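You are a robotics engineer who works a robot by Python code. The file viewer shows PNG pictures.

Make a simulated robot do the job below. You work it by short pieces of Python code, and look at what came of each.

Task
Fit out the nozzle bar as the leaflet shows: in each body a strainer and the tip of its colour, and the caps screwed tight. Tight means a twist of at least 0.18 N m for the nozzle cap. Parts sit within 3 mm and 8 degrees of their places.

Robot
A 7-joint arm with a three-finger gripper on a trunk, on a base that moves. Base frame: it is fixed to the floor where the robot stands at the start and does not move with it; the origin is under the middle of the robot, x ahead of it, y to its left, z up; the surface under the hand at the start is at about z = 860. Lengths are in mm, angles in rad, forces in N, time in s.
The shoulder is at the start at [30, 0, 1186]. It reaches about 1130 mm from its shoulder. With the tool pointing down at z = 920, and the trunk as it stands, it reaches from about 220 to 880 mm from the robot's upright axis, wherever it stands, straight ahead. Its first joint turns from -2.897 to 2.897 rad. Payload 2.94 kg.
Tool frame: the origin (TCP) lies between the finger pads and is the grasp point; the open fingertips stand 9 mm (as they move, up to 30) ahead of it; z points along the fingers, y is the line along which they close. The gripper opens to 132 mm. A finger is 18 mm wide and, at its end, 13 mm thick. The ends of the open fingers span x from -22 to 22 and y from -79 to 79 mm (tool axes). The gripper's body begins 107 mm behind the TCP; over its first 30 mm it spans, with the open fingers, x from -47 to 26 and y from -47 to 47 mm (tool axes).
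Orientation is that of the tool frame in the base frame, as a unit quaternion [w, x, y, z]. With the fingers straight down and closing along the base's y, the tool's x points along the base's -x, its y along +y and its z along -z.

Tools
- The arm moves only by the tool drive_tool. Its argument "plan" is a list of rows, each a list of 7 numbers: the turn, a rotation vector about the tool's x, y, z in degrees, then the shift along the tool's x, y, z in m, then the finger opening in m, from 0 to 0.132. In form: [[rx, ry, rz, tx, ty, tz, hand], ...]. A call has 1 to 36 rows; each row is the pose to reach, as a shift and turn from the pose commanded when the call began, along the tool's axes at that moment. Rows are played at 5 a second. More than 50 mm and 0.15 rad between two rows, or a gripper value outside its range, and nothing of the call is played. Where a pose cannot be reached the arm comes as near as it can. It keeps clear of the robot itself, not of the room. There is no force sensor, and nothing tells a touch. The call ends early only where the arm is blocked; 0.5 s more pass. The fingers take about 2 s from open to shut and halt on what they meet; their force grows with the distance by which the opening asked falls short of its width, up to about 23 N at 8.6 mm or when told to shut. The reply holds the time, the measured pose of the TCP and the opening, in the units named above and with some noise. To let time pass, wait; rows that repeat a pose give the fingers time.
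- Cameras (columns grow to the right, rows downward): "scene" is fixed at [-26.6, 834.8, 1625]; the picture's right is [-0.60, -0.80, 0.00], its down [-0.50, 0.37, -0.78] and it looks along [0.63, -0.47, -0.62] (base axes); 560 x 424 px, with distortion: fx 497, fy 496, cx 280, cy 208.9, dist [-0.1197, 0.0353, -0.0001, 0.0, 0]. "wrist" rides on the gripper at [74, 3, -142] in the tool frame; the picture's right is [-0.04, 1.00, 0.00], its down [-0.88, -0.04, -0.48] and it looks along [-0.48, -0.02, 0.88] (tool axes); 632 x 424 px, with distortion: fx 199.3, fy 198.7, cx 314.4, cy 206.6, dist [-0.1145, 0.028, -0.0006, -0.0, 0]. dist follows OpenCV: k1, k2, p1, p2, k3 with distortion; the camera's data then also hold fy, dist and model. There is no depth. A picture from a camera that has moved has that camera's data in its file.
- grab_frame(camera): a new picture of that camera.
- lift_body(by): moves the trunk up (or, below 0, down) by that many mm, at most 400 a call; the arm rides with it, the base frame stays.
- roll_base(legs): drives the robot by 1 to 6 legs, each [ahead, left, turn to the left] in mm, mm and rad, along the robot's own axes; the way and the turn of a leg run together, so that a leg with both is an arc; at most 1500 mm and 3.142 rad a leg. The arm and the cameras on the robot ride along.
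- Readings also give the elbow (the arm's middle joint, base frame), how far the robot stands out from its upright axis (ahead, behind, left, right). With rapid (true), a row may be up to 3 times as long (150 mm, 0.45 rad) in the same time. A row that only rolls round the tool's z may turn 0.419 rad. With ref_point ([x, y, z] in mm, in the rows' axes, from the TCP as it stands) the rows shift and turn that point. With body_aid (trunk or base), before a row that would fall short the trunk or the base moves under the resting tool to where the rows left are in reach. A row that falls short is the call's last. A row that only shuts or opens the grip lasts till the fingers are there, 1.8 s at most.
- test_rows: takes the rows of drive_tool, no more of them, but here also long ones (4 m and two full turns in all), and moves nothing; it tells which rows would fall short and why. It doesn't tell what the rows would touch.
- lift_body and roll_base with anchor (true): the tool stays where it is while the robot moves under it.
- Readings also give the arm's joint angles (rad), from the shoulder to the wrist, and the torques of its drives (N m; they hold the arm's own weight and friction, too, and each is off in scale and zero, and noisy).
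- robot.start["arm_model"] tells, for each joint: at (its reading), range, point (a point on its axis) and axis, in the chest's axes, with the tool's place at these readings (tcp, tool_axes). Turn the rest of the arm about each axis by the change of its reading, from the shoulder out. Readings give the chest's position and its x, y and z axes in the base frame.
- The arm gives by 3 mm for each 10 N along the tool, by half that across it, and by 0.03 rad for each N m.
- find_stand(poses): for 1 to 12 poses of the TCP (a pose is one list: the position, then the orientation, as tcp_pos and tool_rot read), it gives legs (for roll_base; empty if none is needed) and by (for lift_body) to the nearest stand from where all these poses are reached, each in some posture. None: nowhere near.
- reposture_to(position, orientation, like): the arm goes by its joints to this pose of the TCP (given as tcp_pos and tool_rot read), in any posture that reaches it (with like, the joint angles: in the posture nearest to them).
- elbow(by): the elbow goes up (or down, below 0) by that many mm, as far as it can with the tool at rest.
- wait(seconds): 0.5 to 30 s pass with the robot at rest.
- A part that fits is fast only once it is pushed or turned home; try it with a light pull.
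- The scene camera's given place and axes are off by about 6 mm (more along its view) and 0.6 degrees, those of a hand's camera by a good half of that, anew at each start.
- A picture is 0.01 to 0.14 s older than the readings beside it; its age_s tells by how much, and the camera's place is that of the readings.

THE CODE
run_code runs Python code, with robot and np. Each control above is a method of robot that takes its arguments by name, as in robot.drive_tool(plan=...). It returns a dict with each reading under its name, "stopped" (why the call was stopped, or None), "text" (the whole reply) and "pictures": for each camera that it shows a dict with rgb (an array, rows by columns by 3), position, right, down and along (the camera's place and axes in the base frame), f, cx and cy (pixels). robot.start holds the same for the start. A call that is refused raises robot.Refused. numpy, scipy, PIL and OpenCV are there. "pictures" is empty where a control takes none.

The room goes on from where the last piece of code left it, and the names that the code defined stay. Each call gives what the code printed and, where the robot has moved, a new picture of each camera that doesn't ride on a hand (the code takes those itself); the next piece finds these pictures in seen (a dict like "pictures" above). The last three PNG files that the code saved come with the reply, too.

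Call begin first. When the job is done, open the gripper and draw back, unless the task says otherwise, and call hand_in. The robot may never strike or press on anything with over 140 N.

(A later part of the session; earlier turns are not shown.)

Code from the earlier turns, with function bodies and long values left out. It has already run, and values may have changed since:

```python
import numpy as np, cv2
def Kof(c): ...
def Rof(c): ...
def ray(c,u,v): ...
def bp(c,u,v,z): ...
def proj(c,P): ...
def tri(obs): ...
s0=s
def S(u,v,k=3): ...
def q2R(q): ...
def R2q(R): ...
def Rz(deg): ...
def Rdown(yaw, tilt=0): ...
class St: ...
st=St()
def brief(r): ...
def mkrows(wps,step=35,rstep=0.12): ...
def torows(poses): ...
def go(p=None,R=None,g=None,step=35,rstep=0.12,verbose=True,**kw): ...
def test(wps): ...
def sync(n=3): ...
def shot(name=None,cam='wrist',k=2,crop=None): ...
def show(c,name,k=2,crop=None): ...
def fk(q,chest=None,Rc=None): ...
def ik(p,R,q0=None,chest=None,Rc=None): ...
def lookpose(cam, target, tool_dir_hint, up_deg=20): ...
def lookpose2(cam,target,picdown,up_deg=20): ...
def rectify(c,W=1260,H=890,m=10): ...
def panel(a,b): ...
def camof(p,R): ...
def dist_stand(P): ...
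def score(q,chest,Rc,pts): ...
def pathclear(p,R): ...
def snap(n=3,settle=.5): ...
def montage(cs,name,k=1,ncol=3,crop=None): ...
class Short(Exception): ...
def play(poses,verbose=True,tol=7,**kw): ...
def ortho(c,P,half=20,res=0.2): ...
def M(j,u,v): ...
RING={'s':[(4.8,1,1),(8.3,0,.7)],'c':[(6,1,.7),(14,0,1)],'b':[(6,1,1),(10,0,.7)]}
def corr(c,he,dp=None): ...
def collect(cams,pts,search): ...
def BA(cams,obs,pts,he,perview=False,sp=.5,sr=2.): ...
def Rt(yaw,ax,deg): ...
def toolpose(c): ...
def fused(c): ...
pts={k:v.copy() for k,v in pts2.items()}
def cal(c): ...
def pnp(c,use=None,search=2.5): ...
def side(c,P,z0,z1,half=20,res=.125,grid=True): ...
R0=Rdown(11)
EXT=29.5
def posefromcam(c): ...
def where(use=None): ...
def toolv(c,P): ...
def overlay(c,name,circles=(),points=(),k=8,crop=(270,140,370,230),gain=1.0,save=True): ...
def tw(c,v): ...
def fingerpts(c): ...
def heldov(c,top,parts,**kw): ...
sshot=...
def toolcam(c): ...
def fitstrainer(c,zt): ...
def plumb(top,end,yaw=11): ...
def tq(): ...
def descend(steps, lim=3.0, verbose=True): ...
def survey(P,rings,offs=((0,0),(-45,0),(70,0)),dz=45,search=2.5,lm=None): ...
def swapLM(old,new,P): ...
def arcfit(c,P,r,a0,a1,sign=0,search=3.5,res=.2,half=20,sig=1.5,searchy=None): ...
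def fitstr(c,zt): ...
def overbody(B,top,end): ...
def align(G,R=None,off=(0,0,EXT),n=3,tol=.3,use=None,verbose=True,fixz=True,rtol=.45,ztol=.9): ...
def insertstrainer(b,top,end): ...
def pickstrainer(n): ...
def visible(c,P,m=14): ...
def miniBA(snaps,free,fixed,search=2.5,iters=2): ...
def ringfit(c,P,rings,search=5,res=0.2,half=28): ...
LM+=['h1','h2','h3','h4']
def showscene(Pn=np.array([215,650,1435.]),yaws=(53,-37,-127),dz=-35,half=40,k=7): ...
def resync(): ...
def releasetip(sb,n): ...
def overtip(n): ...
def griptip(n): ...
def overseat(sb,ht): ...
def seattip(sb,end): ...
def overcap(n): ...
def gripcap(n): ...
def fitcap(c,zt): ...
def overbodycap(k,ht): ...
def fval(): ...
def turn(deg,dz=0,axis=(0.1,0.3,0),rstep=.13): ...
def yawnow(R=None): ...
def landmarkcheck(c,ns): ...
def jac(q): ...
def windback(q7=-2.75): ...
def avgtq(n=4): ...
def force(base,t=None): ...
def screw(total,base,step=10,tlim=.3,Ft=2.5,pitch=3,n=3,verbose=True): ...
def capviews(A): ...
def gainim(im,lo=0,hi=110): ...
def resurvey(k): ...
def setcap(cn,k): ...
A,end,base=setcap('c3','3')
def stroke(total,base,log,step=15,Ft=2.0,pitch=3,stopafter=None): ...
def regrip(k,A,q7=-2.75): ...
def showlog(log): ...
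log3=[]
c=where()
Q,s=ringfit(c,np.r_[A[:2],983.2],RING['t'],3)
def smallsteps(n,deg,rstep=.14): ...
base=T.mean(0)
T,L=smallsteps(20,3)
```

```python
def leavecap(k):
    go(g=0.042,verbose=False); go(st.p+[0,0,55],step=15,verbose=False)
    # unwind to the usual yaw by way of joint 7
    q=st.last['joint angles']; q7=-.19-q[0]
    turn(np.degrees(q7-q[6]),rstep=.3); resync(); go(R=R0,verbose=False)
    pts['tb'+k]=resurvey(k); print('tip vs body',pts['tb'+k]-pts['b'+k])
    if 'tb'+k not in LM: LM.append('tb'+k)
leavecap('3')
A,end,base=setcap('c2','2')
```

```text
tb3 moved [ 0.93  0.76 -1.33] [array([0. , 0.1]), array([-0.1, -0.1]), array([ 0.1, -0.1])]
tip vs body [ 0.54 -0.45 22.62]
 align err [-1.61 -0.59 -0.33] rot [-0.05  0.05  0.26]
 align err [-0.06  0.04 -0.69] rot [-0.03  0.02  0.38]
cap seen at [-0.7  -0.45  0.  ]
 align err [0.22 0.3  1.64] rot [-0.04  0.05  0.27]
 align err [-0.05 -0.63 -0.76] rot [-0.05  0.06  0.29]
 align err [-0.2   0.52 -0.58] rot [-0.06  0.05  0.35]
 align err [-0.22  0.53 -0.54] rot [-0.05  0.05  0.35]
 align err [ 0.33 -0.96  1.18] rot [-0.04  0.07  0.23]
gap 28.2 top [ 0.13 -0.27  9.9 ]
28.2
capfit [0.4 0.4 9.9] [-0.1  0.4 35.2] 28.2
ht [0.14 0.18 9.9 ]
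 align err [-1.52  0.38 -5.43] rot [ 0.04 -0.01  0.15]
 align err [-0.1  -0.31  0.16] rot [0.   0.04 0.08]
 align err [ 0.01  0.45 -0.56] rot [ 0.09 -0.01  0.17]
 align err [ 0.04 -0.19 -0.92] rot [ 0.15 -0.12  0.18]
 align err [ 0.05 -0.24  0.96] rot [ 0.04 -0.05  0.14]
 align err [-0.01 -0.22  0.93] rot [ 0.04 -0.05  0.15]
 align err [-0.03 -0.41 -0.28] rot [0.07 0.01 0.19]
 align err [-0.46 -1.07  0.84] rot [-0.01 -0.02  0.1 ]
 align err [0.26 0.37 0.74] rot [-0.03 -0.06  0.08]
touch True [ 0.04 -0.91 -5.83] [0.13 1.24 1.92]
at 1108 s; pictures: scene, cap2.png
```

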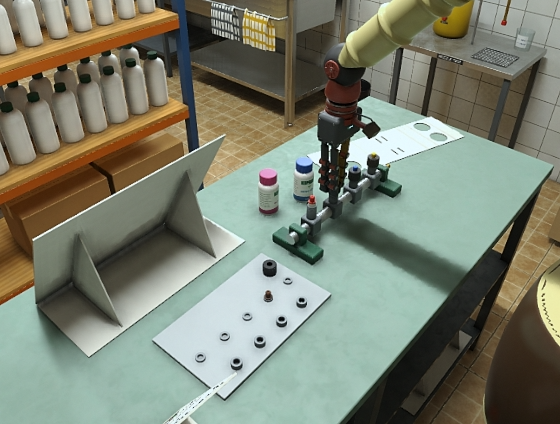

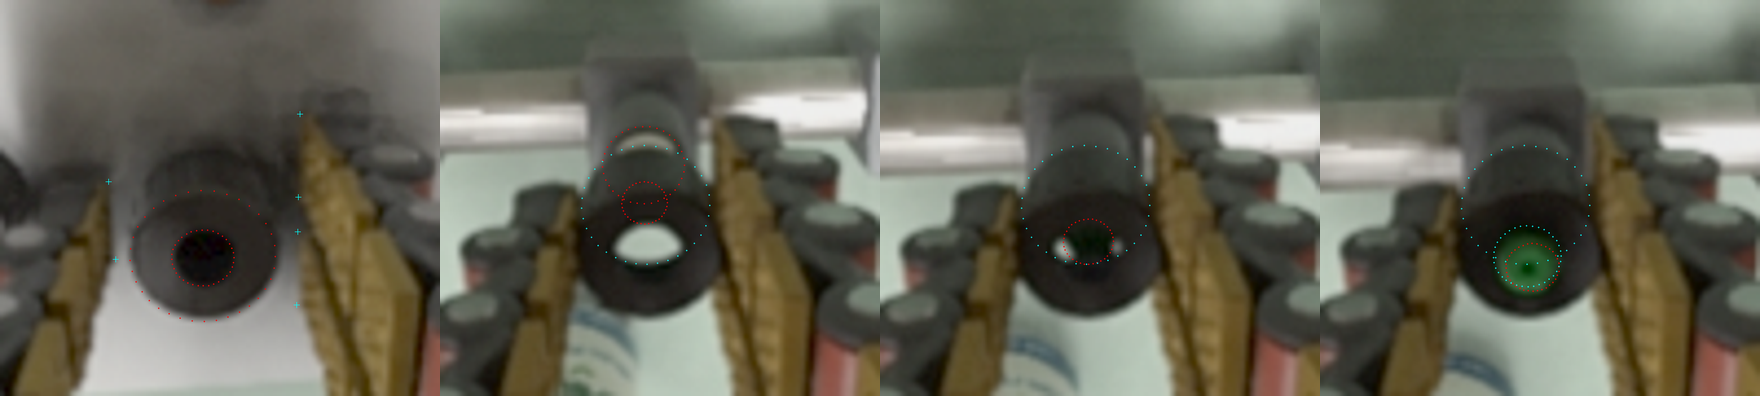

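```python
def hotstroke(total,base,log,nhot=5):
    # turn until the twist has risen for several steps
    done=0
    while done<total:
        n0=len(log); stroke_one(base,log)
        if len(log)==n0: return False
        done+=15
        if len(log)>=nhot and np.mean([(l[1]+l[2])/2 for l in log[-nhot:]])>.16: return True
    return False
DP=[np.zeros(3)]
def stroke_one(base,log,s=15,pitch=3,Ft=2):
    if st.last['joint angles'][6]+np.radians(s)>2.93: return
    hot=len(log)>=3 and np.mean([l[1] for l in log[-3:]])>.12
    a=np.array([-.1,.3,0]); Rn=Rz(-s)@st.R
    go(st.p+st.R@a-Rn@a+DP[0]+[0,0,0 if hot else -pitch*s/360],Rn,rstep=.14,verbose=False)
    t0=tq(); T=avgtq(1); F=force(base,(T[0]+t0)/2)
    DP[0]=np.clip((F-[0,0,1 if hot else Ft])*[.08,.08,.12],-.5,.5)
    log.append(((log[-1][0] if log else 0)+s,t0[6]-base[6],T[0,6]-base[6],st.last['tcp_pos'][2],*F))
def finaltight(A,n=30):
    go(g=0.042,verbose=False); windback(-1.2) if st.last['joint angles'][6]>-1.1 else None
    c=where(); Q,s=ringfit(c,np.r_[A[:2],982.7],RING['t'],3); v=toolv(c,Q); print(' tip in tool',v)
    e=(v-[-.1,.3,0])*[1,1,1]
    if np.linalg.norm(e[:2])<3: go(st.p+c['R']@(e*[.6,.6,.7]),verbose=False)
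    T,L=smallsteps(12,3); base=T.mean(0); L0=L.mean()
    go(g=0.0,verbose=False); robot.wait(seconds=.5)
    T,L=smallsteps(n,3); t=T[:,6]-base[6]
    print(' twist',t,'\n means by 10:',[t[i:i+10].mean().round(2) for i in range(0,n,10)],'by give',[(np.radians(L[i:i+10].mean()-L0)/.03).round(2) for i in range(0,n,10)],'F',force(base,T.mean(0)),st.last['finger_gap'])
def screwall(k,A,base):
    log=[];DP[0]=np.zeros(3)
    ok=hotstroke(330,base,log)
    for i in range(3):
        if ok: break
        base=regrip(k,A); DP[0]=np.zeros(3); ok=hotstroke(330,base,log)
    print('risen',ok)
    for i in range(0,len(log),3): print('  %4.0f t0 %5.2f t1 %5.2f z %.1f F %.1f %.1f %.1f'%(log[min(i+2,len(log)-1)][0],*np.mean(log[i:i+3],0)[1:]))
    return ok
if screwall('2',A,base): finaltight(A,40)
```

```text
tip in tool [-0.22  0.54  2.69] world [ 0.6  -0.25 23.47]
 gap 27.9
 tip in tool [ 0.62  0.45 -2.16] world [-1.2   0.25 23.47]
 gap 28.1
risen True
    45 t0 -0.08 t1 -0.00 z 988.5 F 0.9 0.7 2.7
    90 t0  0.01 t1  0.03 z 987.6 F -0.8 -1.8 3.3
   135 t0 -0.02 t1  0.03 z 986.9 F 0.3 0.5 1.2
   180 t0 -0.09 t1  0.09 z 986.1 F -1.4 0.9 1.9
   225 t0 -0.01 t1  0.03 z 986.0 F 1.7 1.4 2.5
   270 t0  0.04 t1 -0.00 z 985.5 F -1.3 -1.3 2.0
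   315 t0  0.04 t1 -0.01 z 985.2 F -0.8 -1.0 1.6
   360 t0  0.03 t1 -0.00 z 984.9 F -1.5 1.0 2.7
   405 t0 -0.01 t1 -0.04 z 985.4 F -1.0 1.2 1.9
   450 t0  0.01 t1  0.03 z 985.4 F 1.9 1.2 1.5
   495 t0 -0.01 t1  0.02 z 984.5 F -0.8 -0.1 0.6
   540 t0 -0.02 t1  0.01 z 982.6 F -0.5 0.9 0.7
   585 t0  0.20 t1  0.12 z 982.8 F 0.9 -1.2 2.9
   615 t0  0.17 t1  0.27 z 983.3 F 1.6 -0.6 -1.2
 tip in tool [-0.71 -0.08 -1.24]
 twist [0.29 0.33 0.3  0.26 0.34 0.09 0.38 0.27 0.34 0.15 0.22 0.42 0.33 0.05 0.22 0.39 0.07 0.25 0.31 0.27 0.21 0.17 0.56 0.32 0.2  0.22 0.32 0.26 0.37
 0.18 0.17 0.13 0.37 0.2  0.29 0.12 0.25 0.35 0.15 0.23] 
 means by 10: [np.float64(0.28), np.float64(0.26), np.float64(0.28), np.float64(0.23)] by give [np.float64(0.27), np.float64(0.25), np.float64(0.23), np.float64(0.29)] F [-2.86 -2.04  0.08] 28.1
at 1222 s; pictures: scene
```

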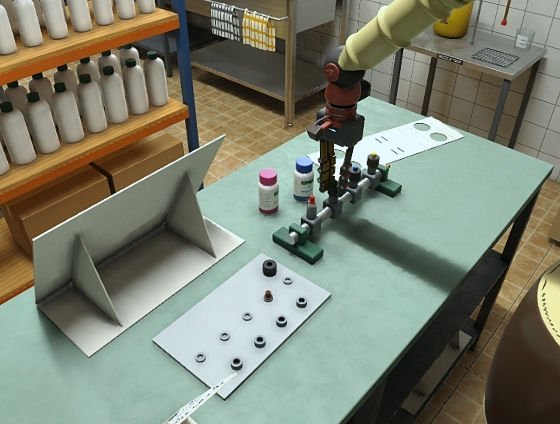

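```python
leavecap('2')
A,end,base=setcap('c1','1')
```

```text
tb2 moved [ 0.81 -0.33 -0.89] [array([-0.1,  0.2]), array([-0.6, -0.1]), array([ 0.8, -0.1])]
tip vs body [ 1.03 -0.32 22.95]
 align err [-1.   -1.12 -0.39] rot [-0.14 -0.16 -0.38]
 align err [ 0.14  0.2  -0.56] rot [-0.13 -0.15 -0.39]
cap seen at [-0.2 -0.1  0. ]
 align err [ 0.36  1.07 -0.29] rot [-0.09 -0.08 -0.23]
 align err [0.24 0.07 0.8 ] rot [-0.03 -0.11 -0.2 ]
gap 28.1 top [ 0.12  0.41 10.12]
28.1
capfit [ 0.4   0.3  10.12] [-0.2   0.3  35.42] 28.1
ht [ 0.11  0.34 10.12]
 align err [-0.82  0.54 -5.5 ] rot [-0.07  0.03 -0.36]
 align err [ 0.35 -0.19  0.05] rot [-0.03  0.14 -0.42]
 align err [ 0.36 -0.42 -0.12] rot [-0.06  0.08 -0.34]
 align err [-0.43 -0.26 -0.55] rot [-0.02  0.06 -0.33]
 align err [ 0.39 -0.22  0.2 ] rot [-0.08  0.12 -0.35]
 align err [ 0.15  0.31 -0.25] rot [-0.16  0.05 -0.37]
touch True [-0.8   0.57 -7.02] [-3.52 -0.94  3.53]
at 1268 s; pictures: scene, cap1.png
```

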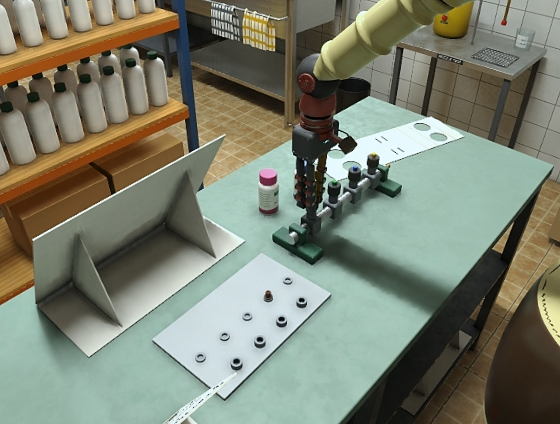

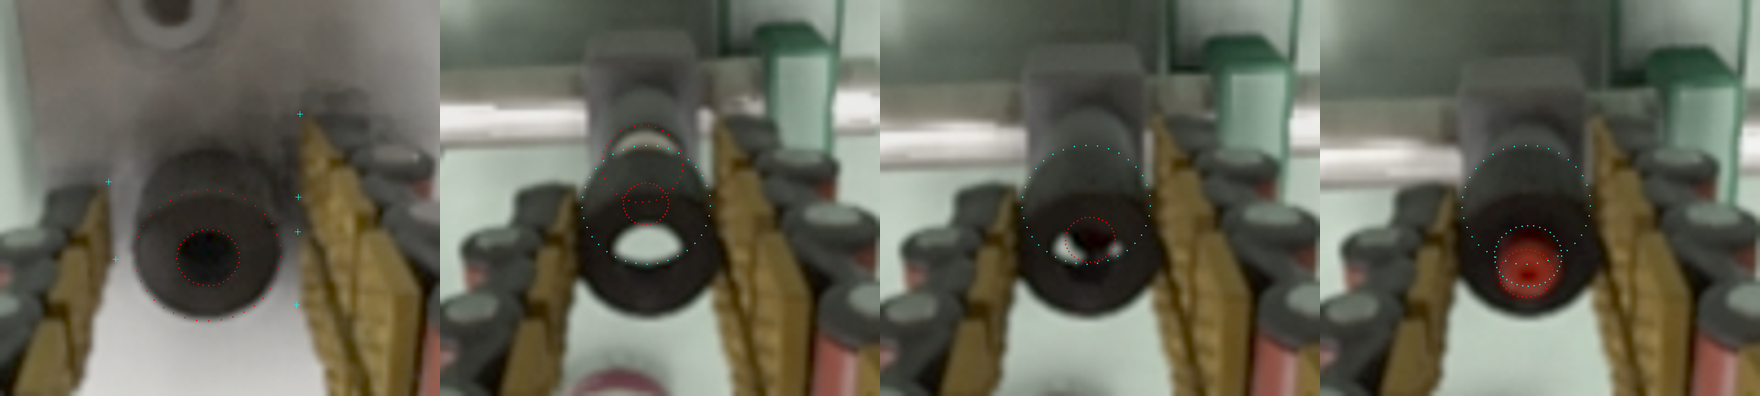

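```python
if screwall('1',A,base): finaltight(A,40)
```

```text
tip in tool [0.7  0.21 2.99] world [ 0.75 -0.05 23.21]
 gap 28.3
 tip in tool [-0.42  0.7   0.47] world [-0.1   0.4  23.21]
 gap 28.1
risen True
    45 t0  0.03 t1 -0.07 z 988.0 F -2.3 -1.1 2.2
    90 t0 -0.14 t1 -0.05 z 987.8 F -0.0 -0.7 3.3
   135 t0 -0.09 t1  0.05 z 987.6 F -1.4 0.2 2.2
   180 t0  0.03 t1  0.00 z 986.7 F -0.2 0.2 1.6
   225 t0 -0.02 t1  0.04 z 987.4 F -2.1 -1.5 2.3
   270 t0 -0.01 t1 -0.01 z 986.3 F -1.5 -0.5 1.4
   315 t0 -0.13 t1  0.08 z 985.9 F -2.1 0.3 1.8
   360 t0 -0.06 t1 -0.01 z 985.4 F -0.8 1.7 2.0
   405 t0 -0.03 t1  0.09 z 984.6 F 0.5 1.8 2.4
   450 t0  0.02 t1  0.00 z 984.6 F 3.0 1.5 1.3
   495 t0  0.05 t1 -0.12 z 984.4 F -0.4 -2.0 1.7
   540 t0  0.02 t1  0.02 z 983.3 F 0.2 -0.4 1.8
   585 t0  0.19 t1  0.16 z 982.7 F 0.0 -1.7 1.3
   600 t0  0.32 t1  0.14 z 983.7 F -1.8 -1.3 2.6
 tip in tool [-1.48 -0.09 -0.43]
 twist [0.26 0.32 0.32 0.51 0.1  0.24 0.33 0.33 0.38 0.4  0.15 0.36 0.24 0.27 0.36 0.39 0.16 0.24 0.41 0.32 0.4  0.42 0.14 0.21 0.41 0.27 0.41 0.44 0.19
 0.01 0.3  0.31 0.21 0.38 0.27 0.03 0.46 0.44 0.06 0.14] 
 means by 10: [np.float64(0.32), np.float64(0.29), np.float64(0.29), np.float64(0.26)] by give [np.float64(0.33), np.float64(0.35), np.float64(0.32), np.float64(0.33)] F [-3.76 -2.99  0.72] 27.8
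at 1380 s; pictures: scene
```

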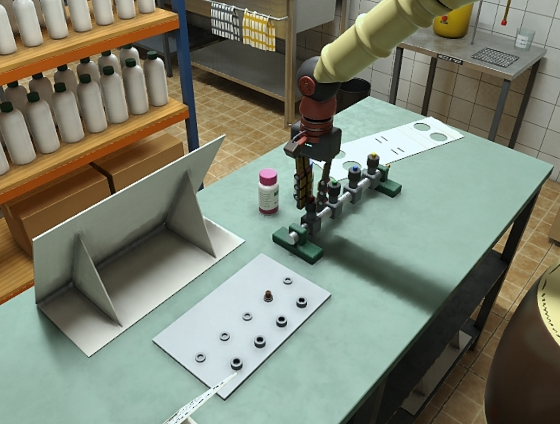

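```python
leavecap('1')
def recheck(k):
    T=pts['tb'+k]; LM.remove('tb'+k)
    go([*st.p[:2],1060],R0,verbose=False); go([*T[:2],1050],R0,g=0.042,verbose=False)
    c=align([*T[:2],995],R0,[0,.3,EXT],n=2,tol=.6,verbose=False)
    go(st.p+[0,0,954.5-tw(c,[0,0,EXT])[2]],step=12,verbose=False)
    c=align([T[0]-.4,T[1],954.5],R0,[0,.3,EXT],n=2,tol=.5)
    finaltight(np.r_[T[:2],960],40); leavecap(k)
recheck('2'); recheck('4')
```

```text
tb1 moved [ 0.8  -0.32 -0.52] [array([-0.2, -0.3]), array([0.1, 0.2]), array([0.2, 0.1])]
tip vs body [ 1.44  0.4  23.33]
 align err [-0.58  1.52 -0.52] rot [ 0.04  0.34 -0.18]
 align err [-0.03  0.49  0.12] rot [ 0.08  0.31 -0.21]
 tip in tool [-0.7   0.71  0.64]
 twist [ 0.23  0.24  0.24  0.34  0.39  0.09  0.3   0.4   0.15  0.23  0.34  0.36  0.35  0.28  0.47 -0.01  0.28  0.29  0.45  0.1   0.29  0.36  0.18  0.34
  0.47  0.41  0.2   0.29  0.41  0.01  0.24  0.17  0.21  0.15  0.42  0.4   0.3   0.36  0.34  0.36] 
 means by 10: [np.float64(0.26), np.float64(0.29), np.float64(0.3), np.float64(0.3)] by give [np.float64(0.34), np.float64(0.34), np.float64(0.35), np.float64(0.33)] F [-2.15 -2.7   0.09] 27.9
tb2 moved [ 0.49  0.   -0.11] [array([0.1, 0.3]), array([-0. , -0.2]), array([-0.1, -0.1])]
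tip vs body [ 1.52 -0.31 22.83]
 align err [-0.39  0.85  1.77] rot [-0.18  0.12 -0.19]
 align err [ 0.15  0.58 -0.06] rot [-0.15  0.15 -0.17]
 align err [ 0.2   0.63 -0.08] rot [-0.15  0.15 -0.16]
 tip in tool [-0.9   0.35  1.7 ]
 twist [ 0.37  0.33  0.35  0.25  0.36  0.32  0.27  0.39  0.19  0.28  0.4   0.26  0.2   0.38  0.21  0.29  0.36  0.43  0.33  0.2   0.39  0.44  0.31  0.19
  0.13  0.09  0.31  0.35  0.52  0.21  0.22  0.26  0.38  0.39  0.18 -0.04  0.36  0.15  0.38 -0.05] 
 means by 10: [np.float64(0.31), np.float64(0.31), np.float64(0.3), np.float64(0.23)] by give [np.float64(0.31), np.float64(0.35), np.float64(0.35), np.float64(0.27)] F [-3.66 -1.9   0.99] 28.0
tb4 moved [0.65 0.58 0.54] [array([0.5, 0.3]), array([-0.4, -0.2]), array([-0. , -0.1])]
tip vs body [ 2.32 -0.1  22.94]
at 1496 s; pictures: scene
```

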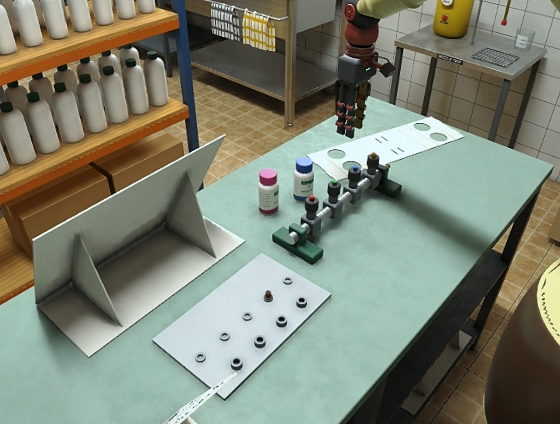

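```python
TOPV={}
for k in '4321':
    T=pts['tb'+k]
    go(np.r_[T[:2],1030]+Rz(11)@np.array([77,-4,0]),R0,verbose=False); TOPV[k]=where()
def crossed(im):
    im=im.copy(); n=im.shape[0]//2; im[n,::6]=[255,0,255]; im[::6,n]=[255,0,255]; return im
def gam(im,g=.6): return (255*(im/255.)**g).astype(np.uint8)
montage([crossed(gam(ortho(TOPV[k],np.r_[pts['tb'+k][:2],925],28,.14))) for k in '1234'],'f1.png',1,4)
go([640,150,1070],R0,verbose=False); go(g=0.132,verbose=False)
VF=[]
for P,R in [([595,215,1015],Rt(11,'y',-30)),([625,60,1015],Rt(11,'y',-30))]:
    go(P,R,verbose=False); VF.append(snap())
for P,R in [([640,200,1035],R0),([690,200,1035],R0),([700,70,1035],R0),([660,140,1035],Rdown(80)),([690,150,1050],Rdown(160))]:
    go(P,R,verbose=False); VF.append(snap())
RING['k']=[(14,0,1)]
for k in '1234': pts['k'+k]=np.r_[pts['tb'+k][:2],972.5]
cur=miniBA(VF,['k1','k2','k3','k4','tb1','tb2','tb3','tb4'],['Lb','Lp'],search=2)
for k in '1234': print(k,'cap top',pts['k'+k]-pts['b'+k],'tip top',pts['tb'+k]-pts['b'+k])
montage([gam(side(cur[j],np.r_[pts['k'+k][:2],960],915,1000),.7) for j,k in ((0,'1'),(0,'2'),(1,'3'),(1,'4'))],'f2.png',1,4)
show(VF[-1],'f3.png',3,(100,40,560,300))
```

```text
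median 0.13954857332606707 {'k1': 7, 'k2': 6, 'k3': 7, 'k4': 7, 'tb1': 7, 'tb2': 6, 'tb3': 6, 'tb4': 7, 'Lb': 5, 'Lp': 4}
1 cap top [-0.02  1.01 11.9 ] tip top [ 0.39  0.91 22.08]
2 cap top [-0.04  0.02 12.7 ] tip top [-0.15 -0.24 23.91]
3 cap top [-0.41 -0.35 12.96] tip top [-0.66 -0.66 23.28]
4 cap top [ 0.08 -0.48 12.28] tip top [ 0.34 -0.53 22.3 ]
at 1525 s; pictures: scene, f1.png, f2.png, f3.png
```

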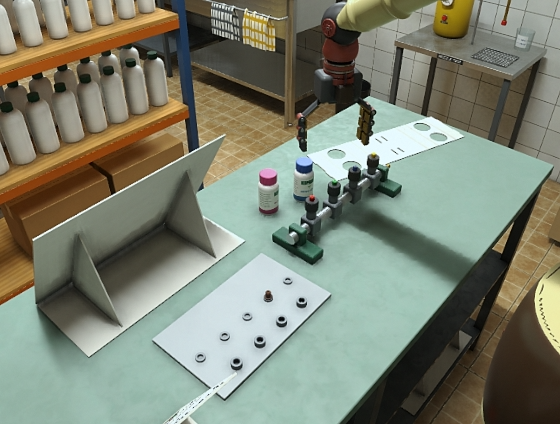

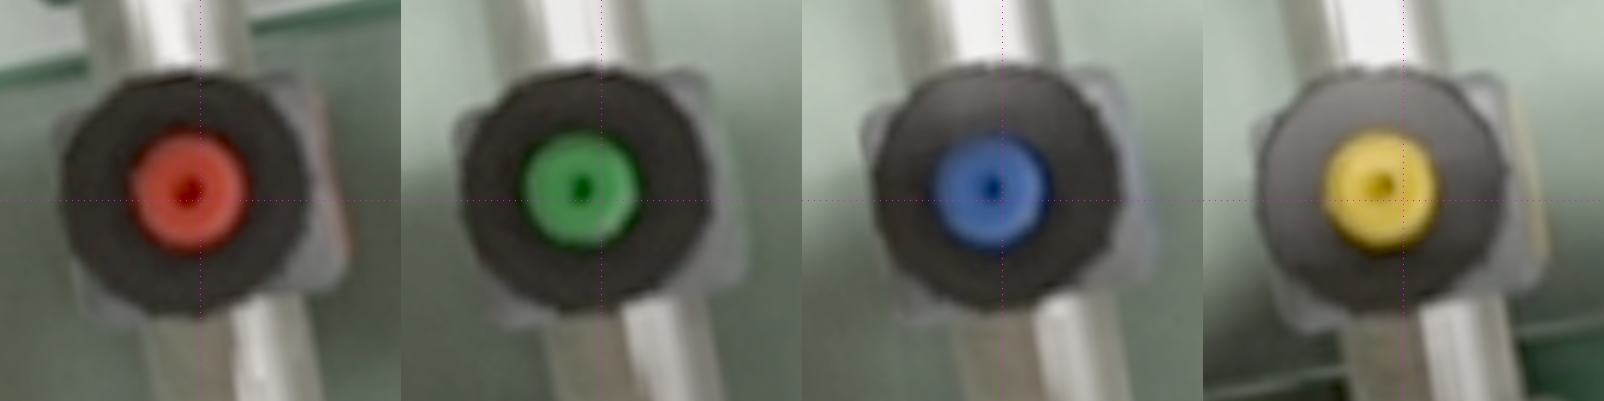

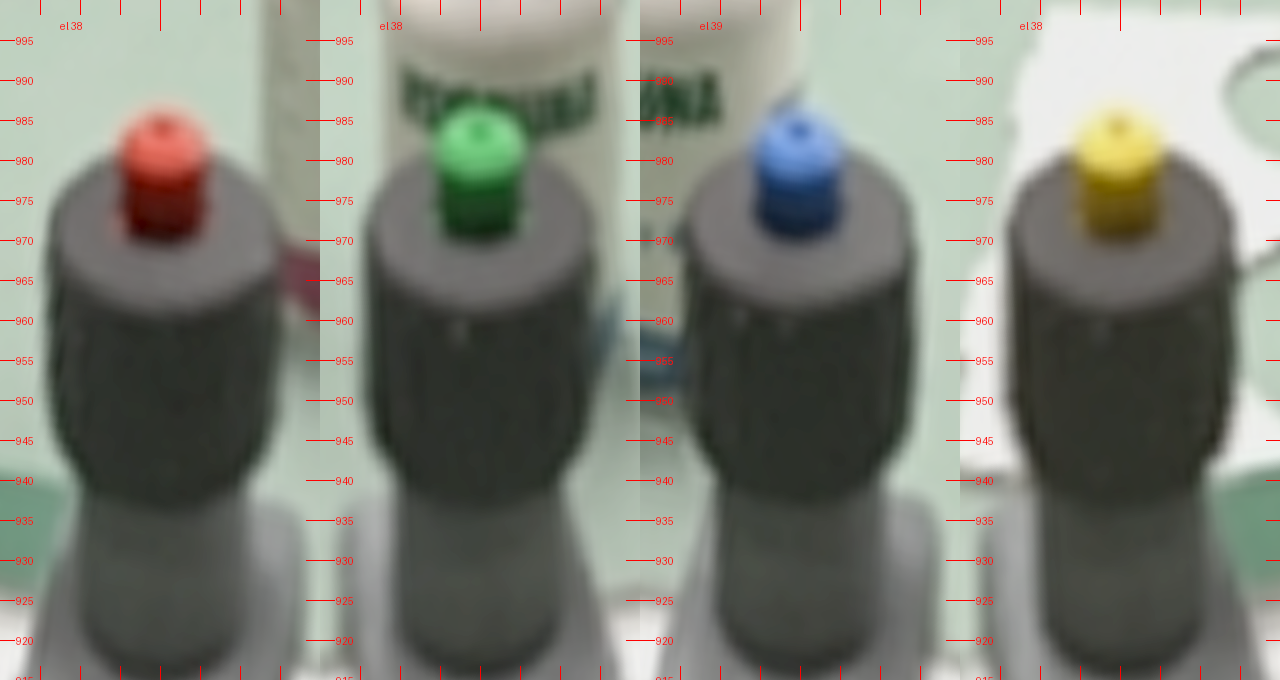

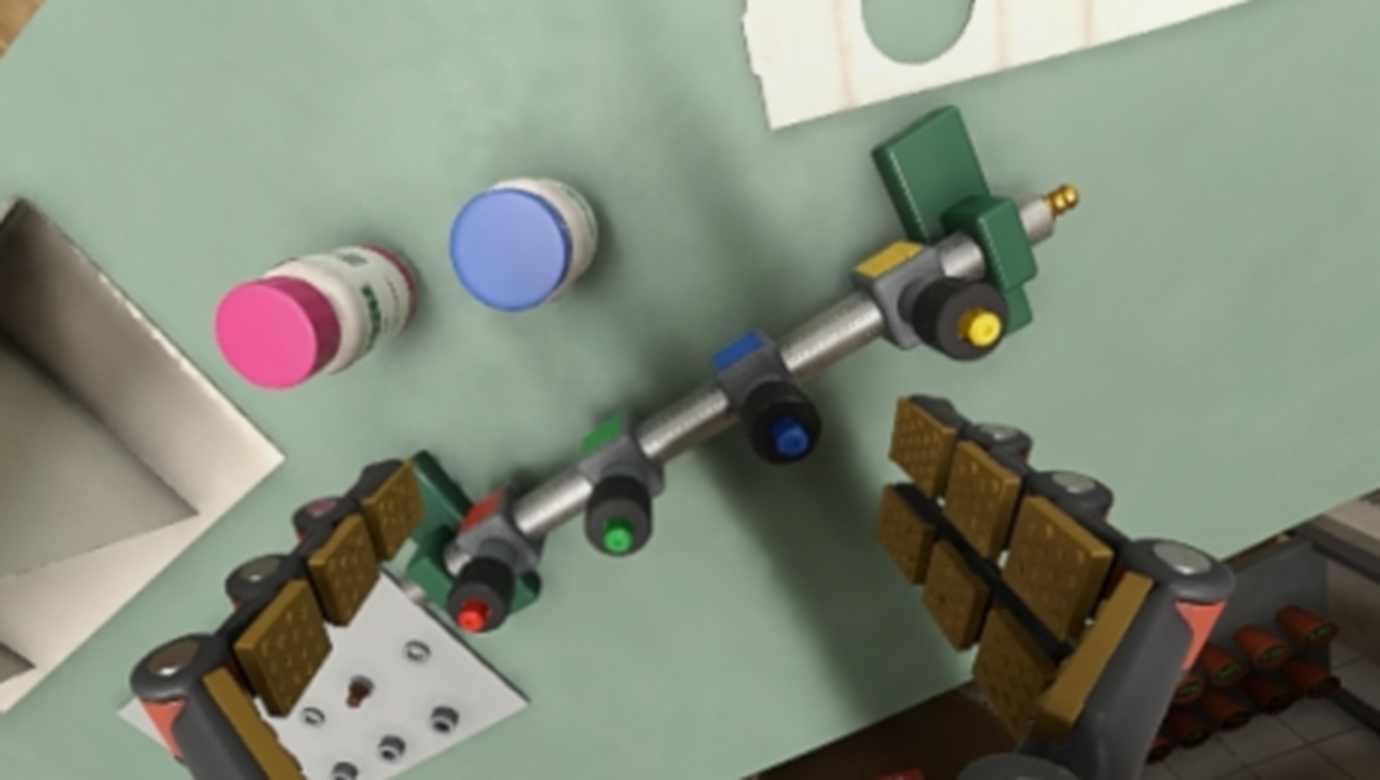

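```python
go([620,150,1150],Rdown(90),verbose=False); go([450,160,1220],R0,g=0.132)
robot.wait(seconds=2)
s1=sshot(3)
montage([s0,s1],'end.png',1.6,2)
```

```text
t 1531.0 tcp [449.9, 159.9, 1218.7] err [-0.1 -0.1 -1.3] rerr [ 0.1   0.13 -0.33] gap 131.9 stop None q [-0.159, -0.307, 0.606, 1.71, 0.002, 1.131, -0.03]
at 1533 s; pictures: scene, end.png
```

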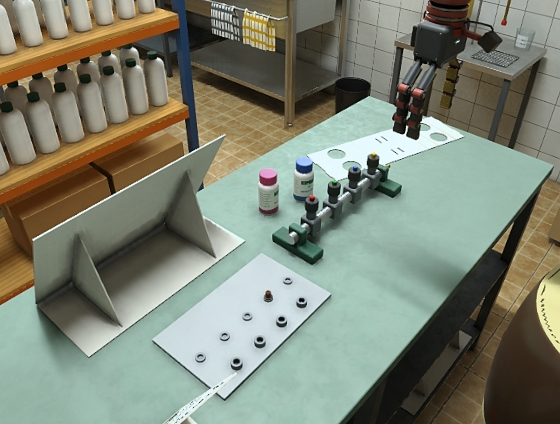

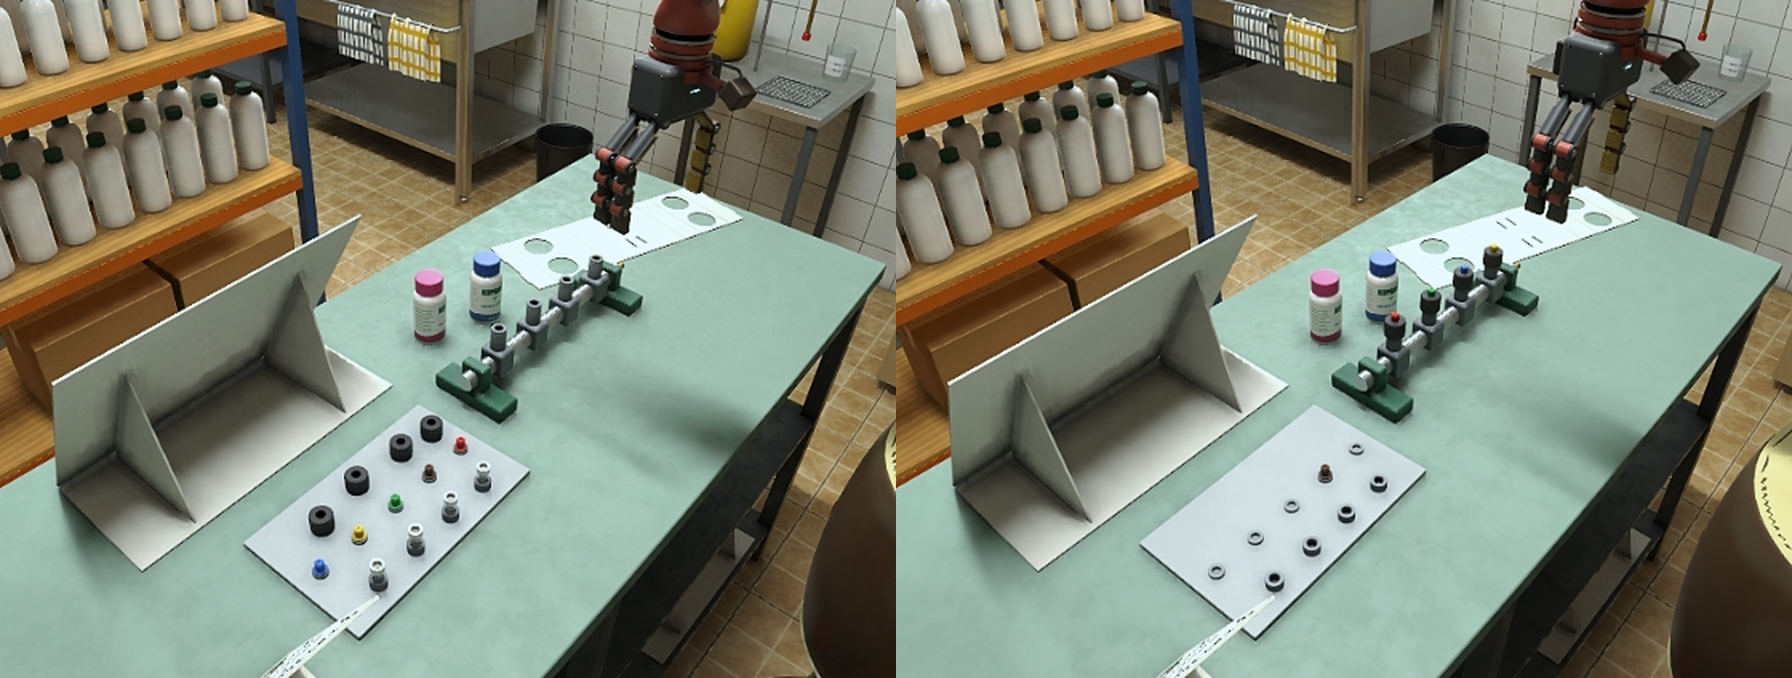

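Request:
hand_in()

```text
Handed in.
```

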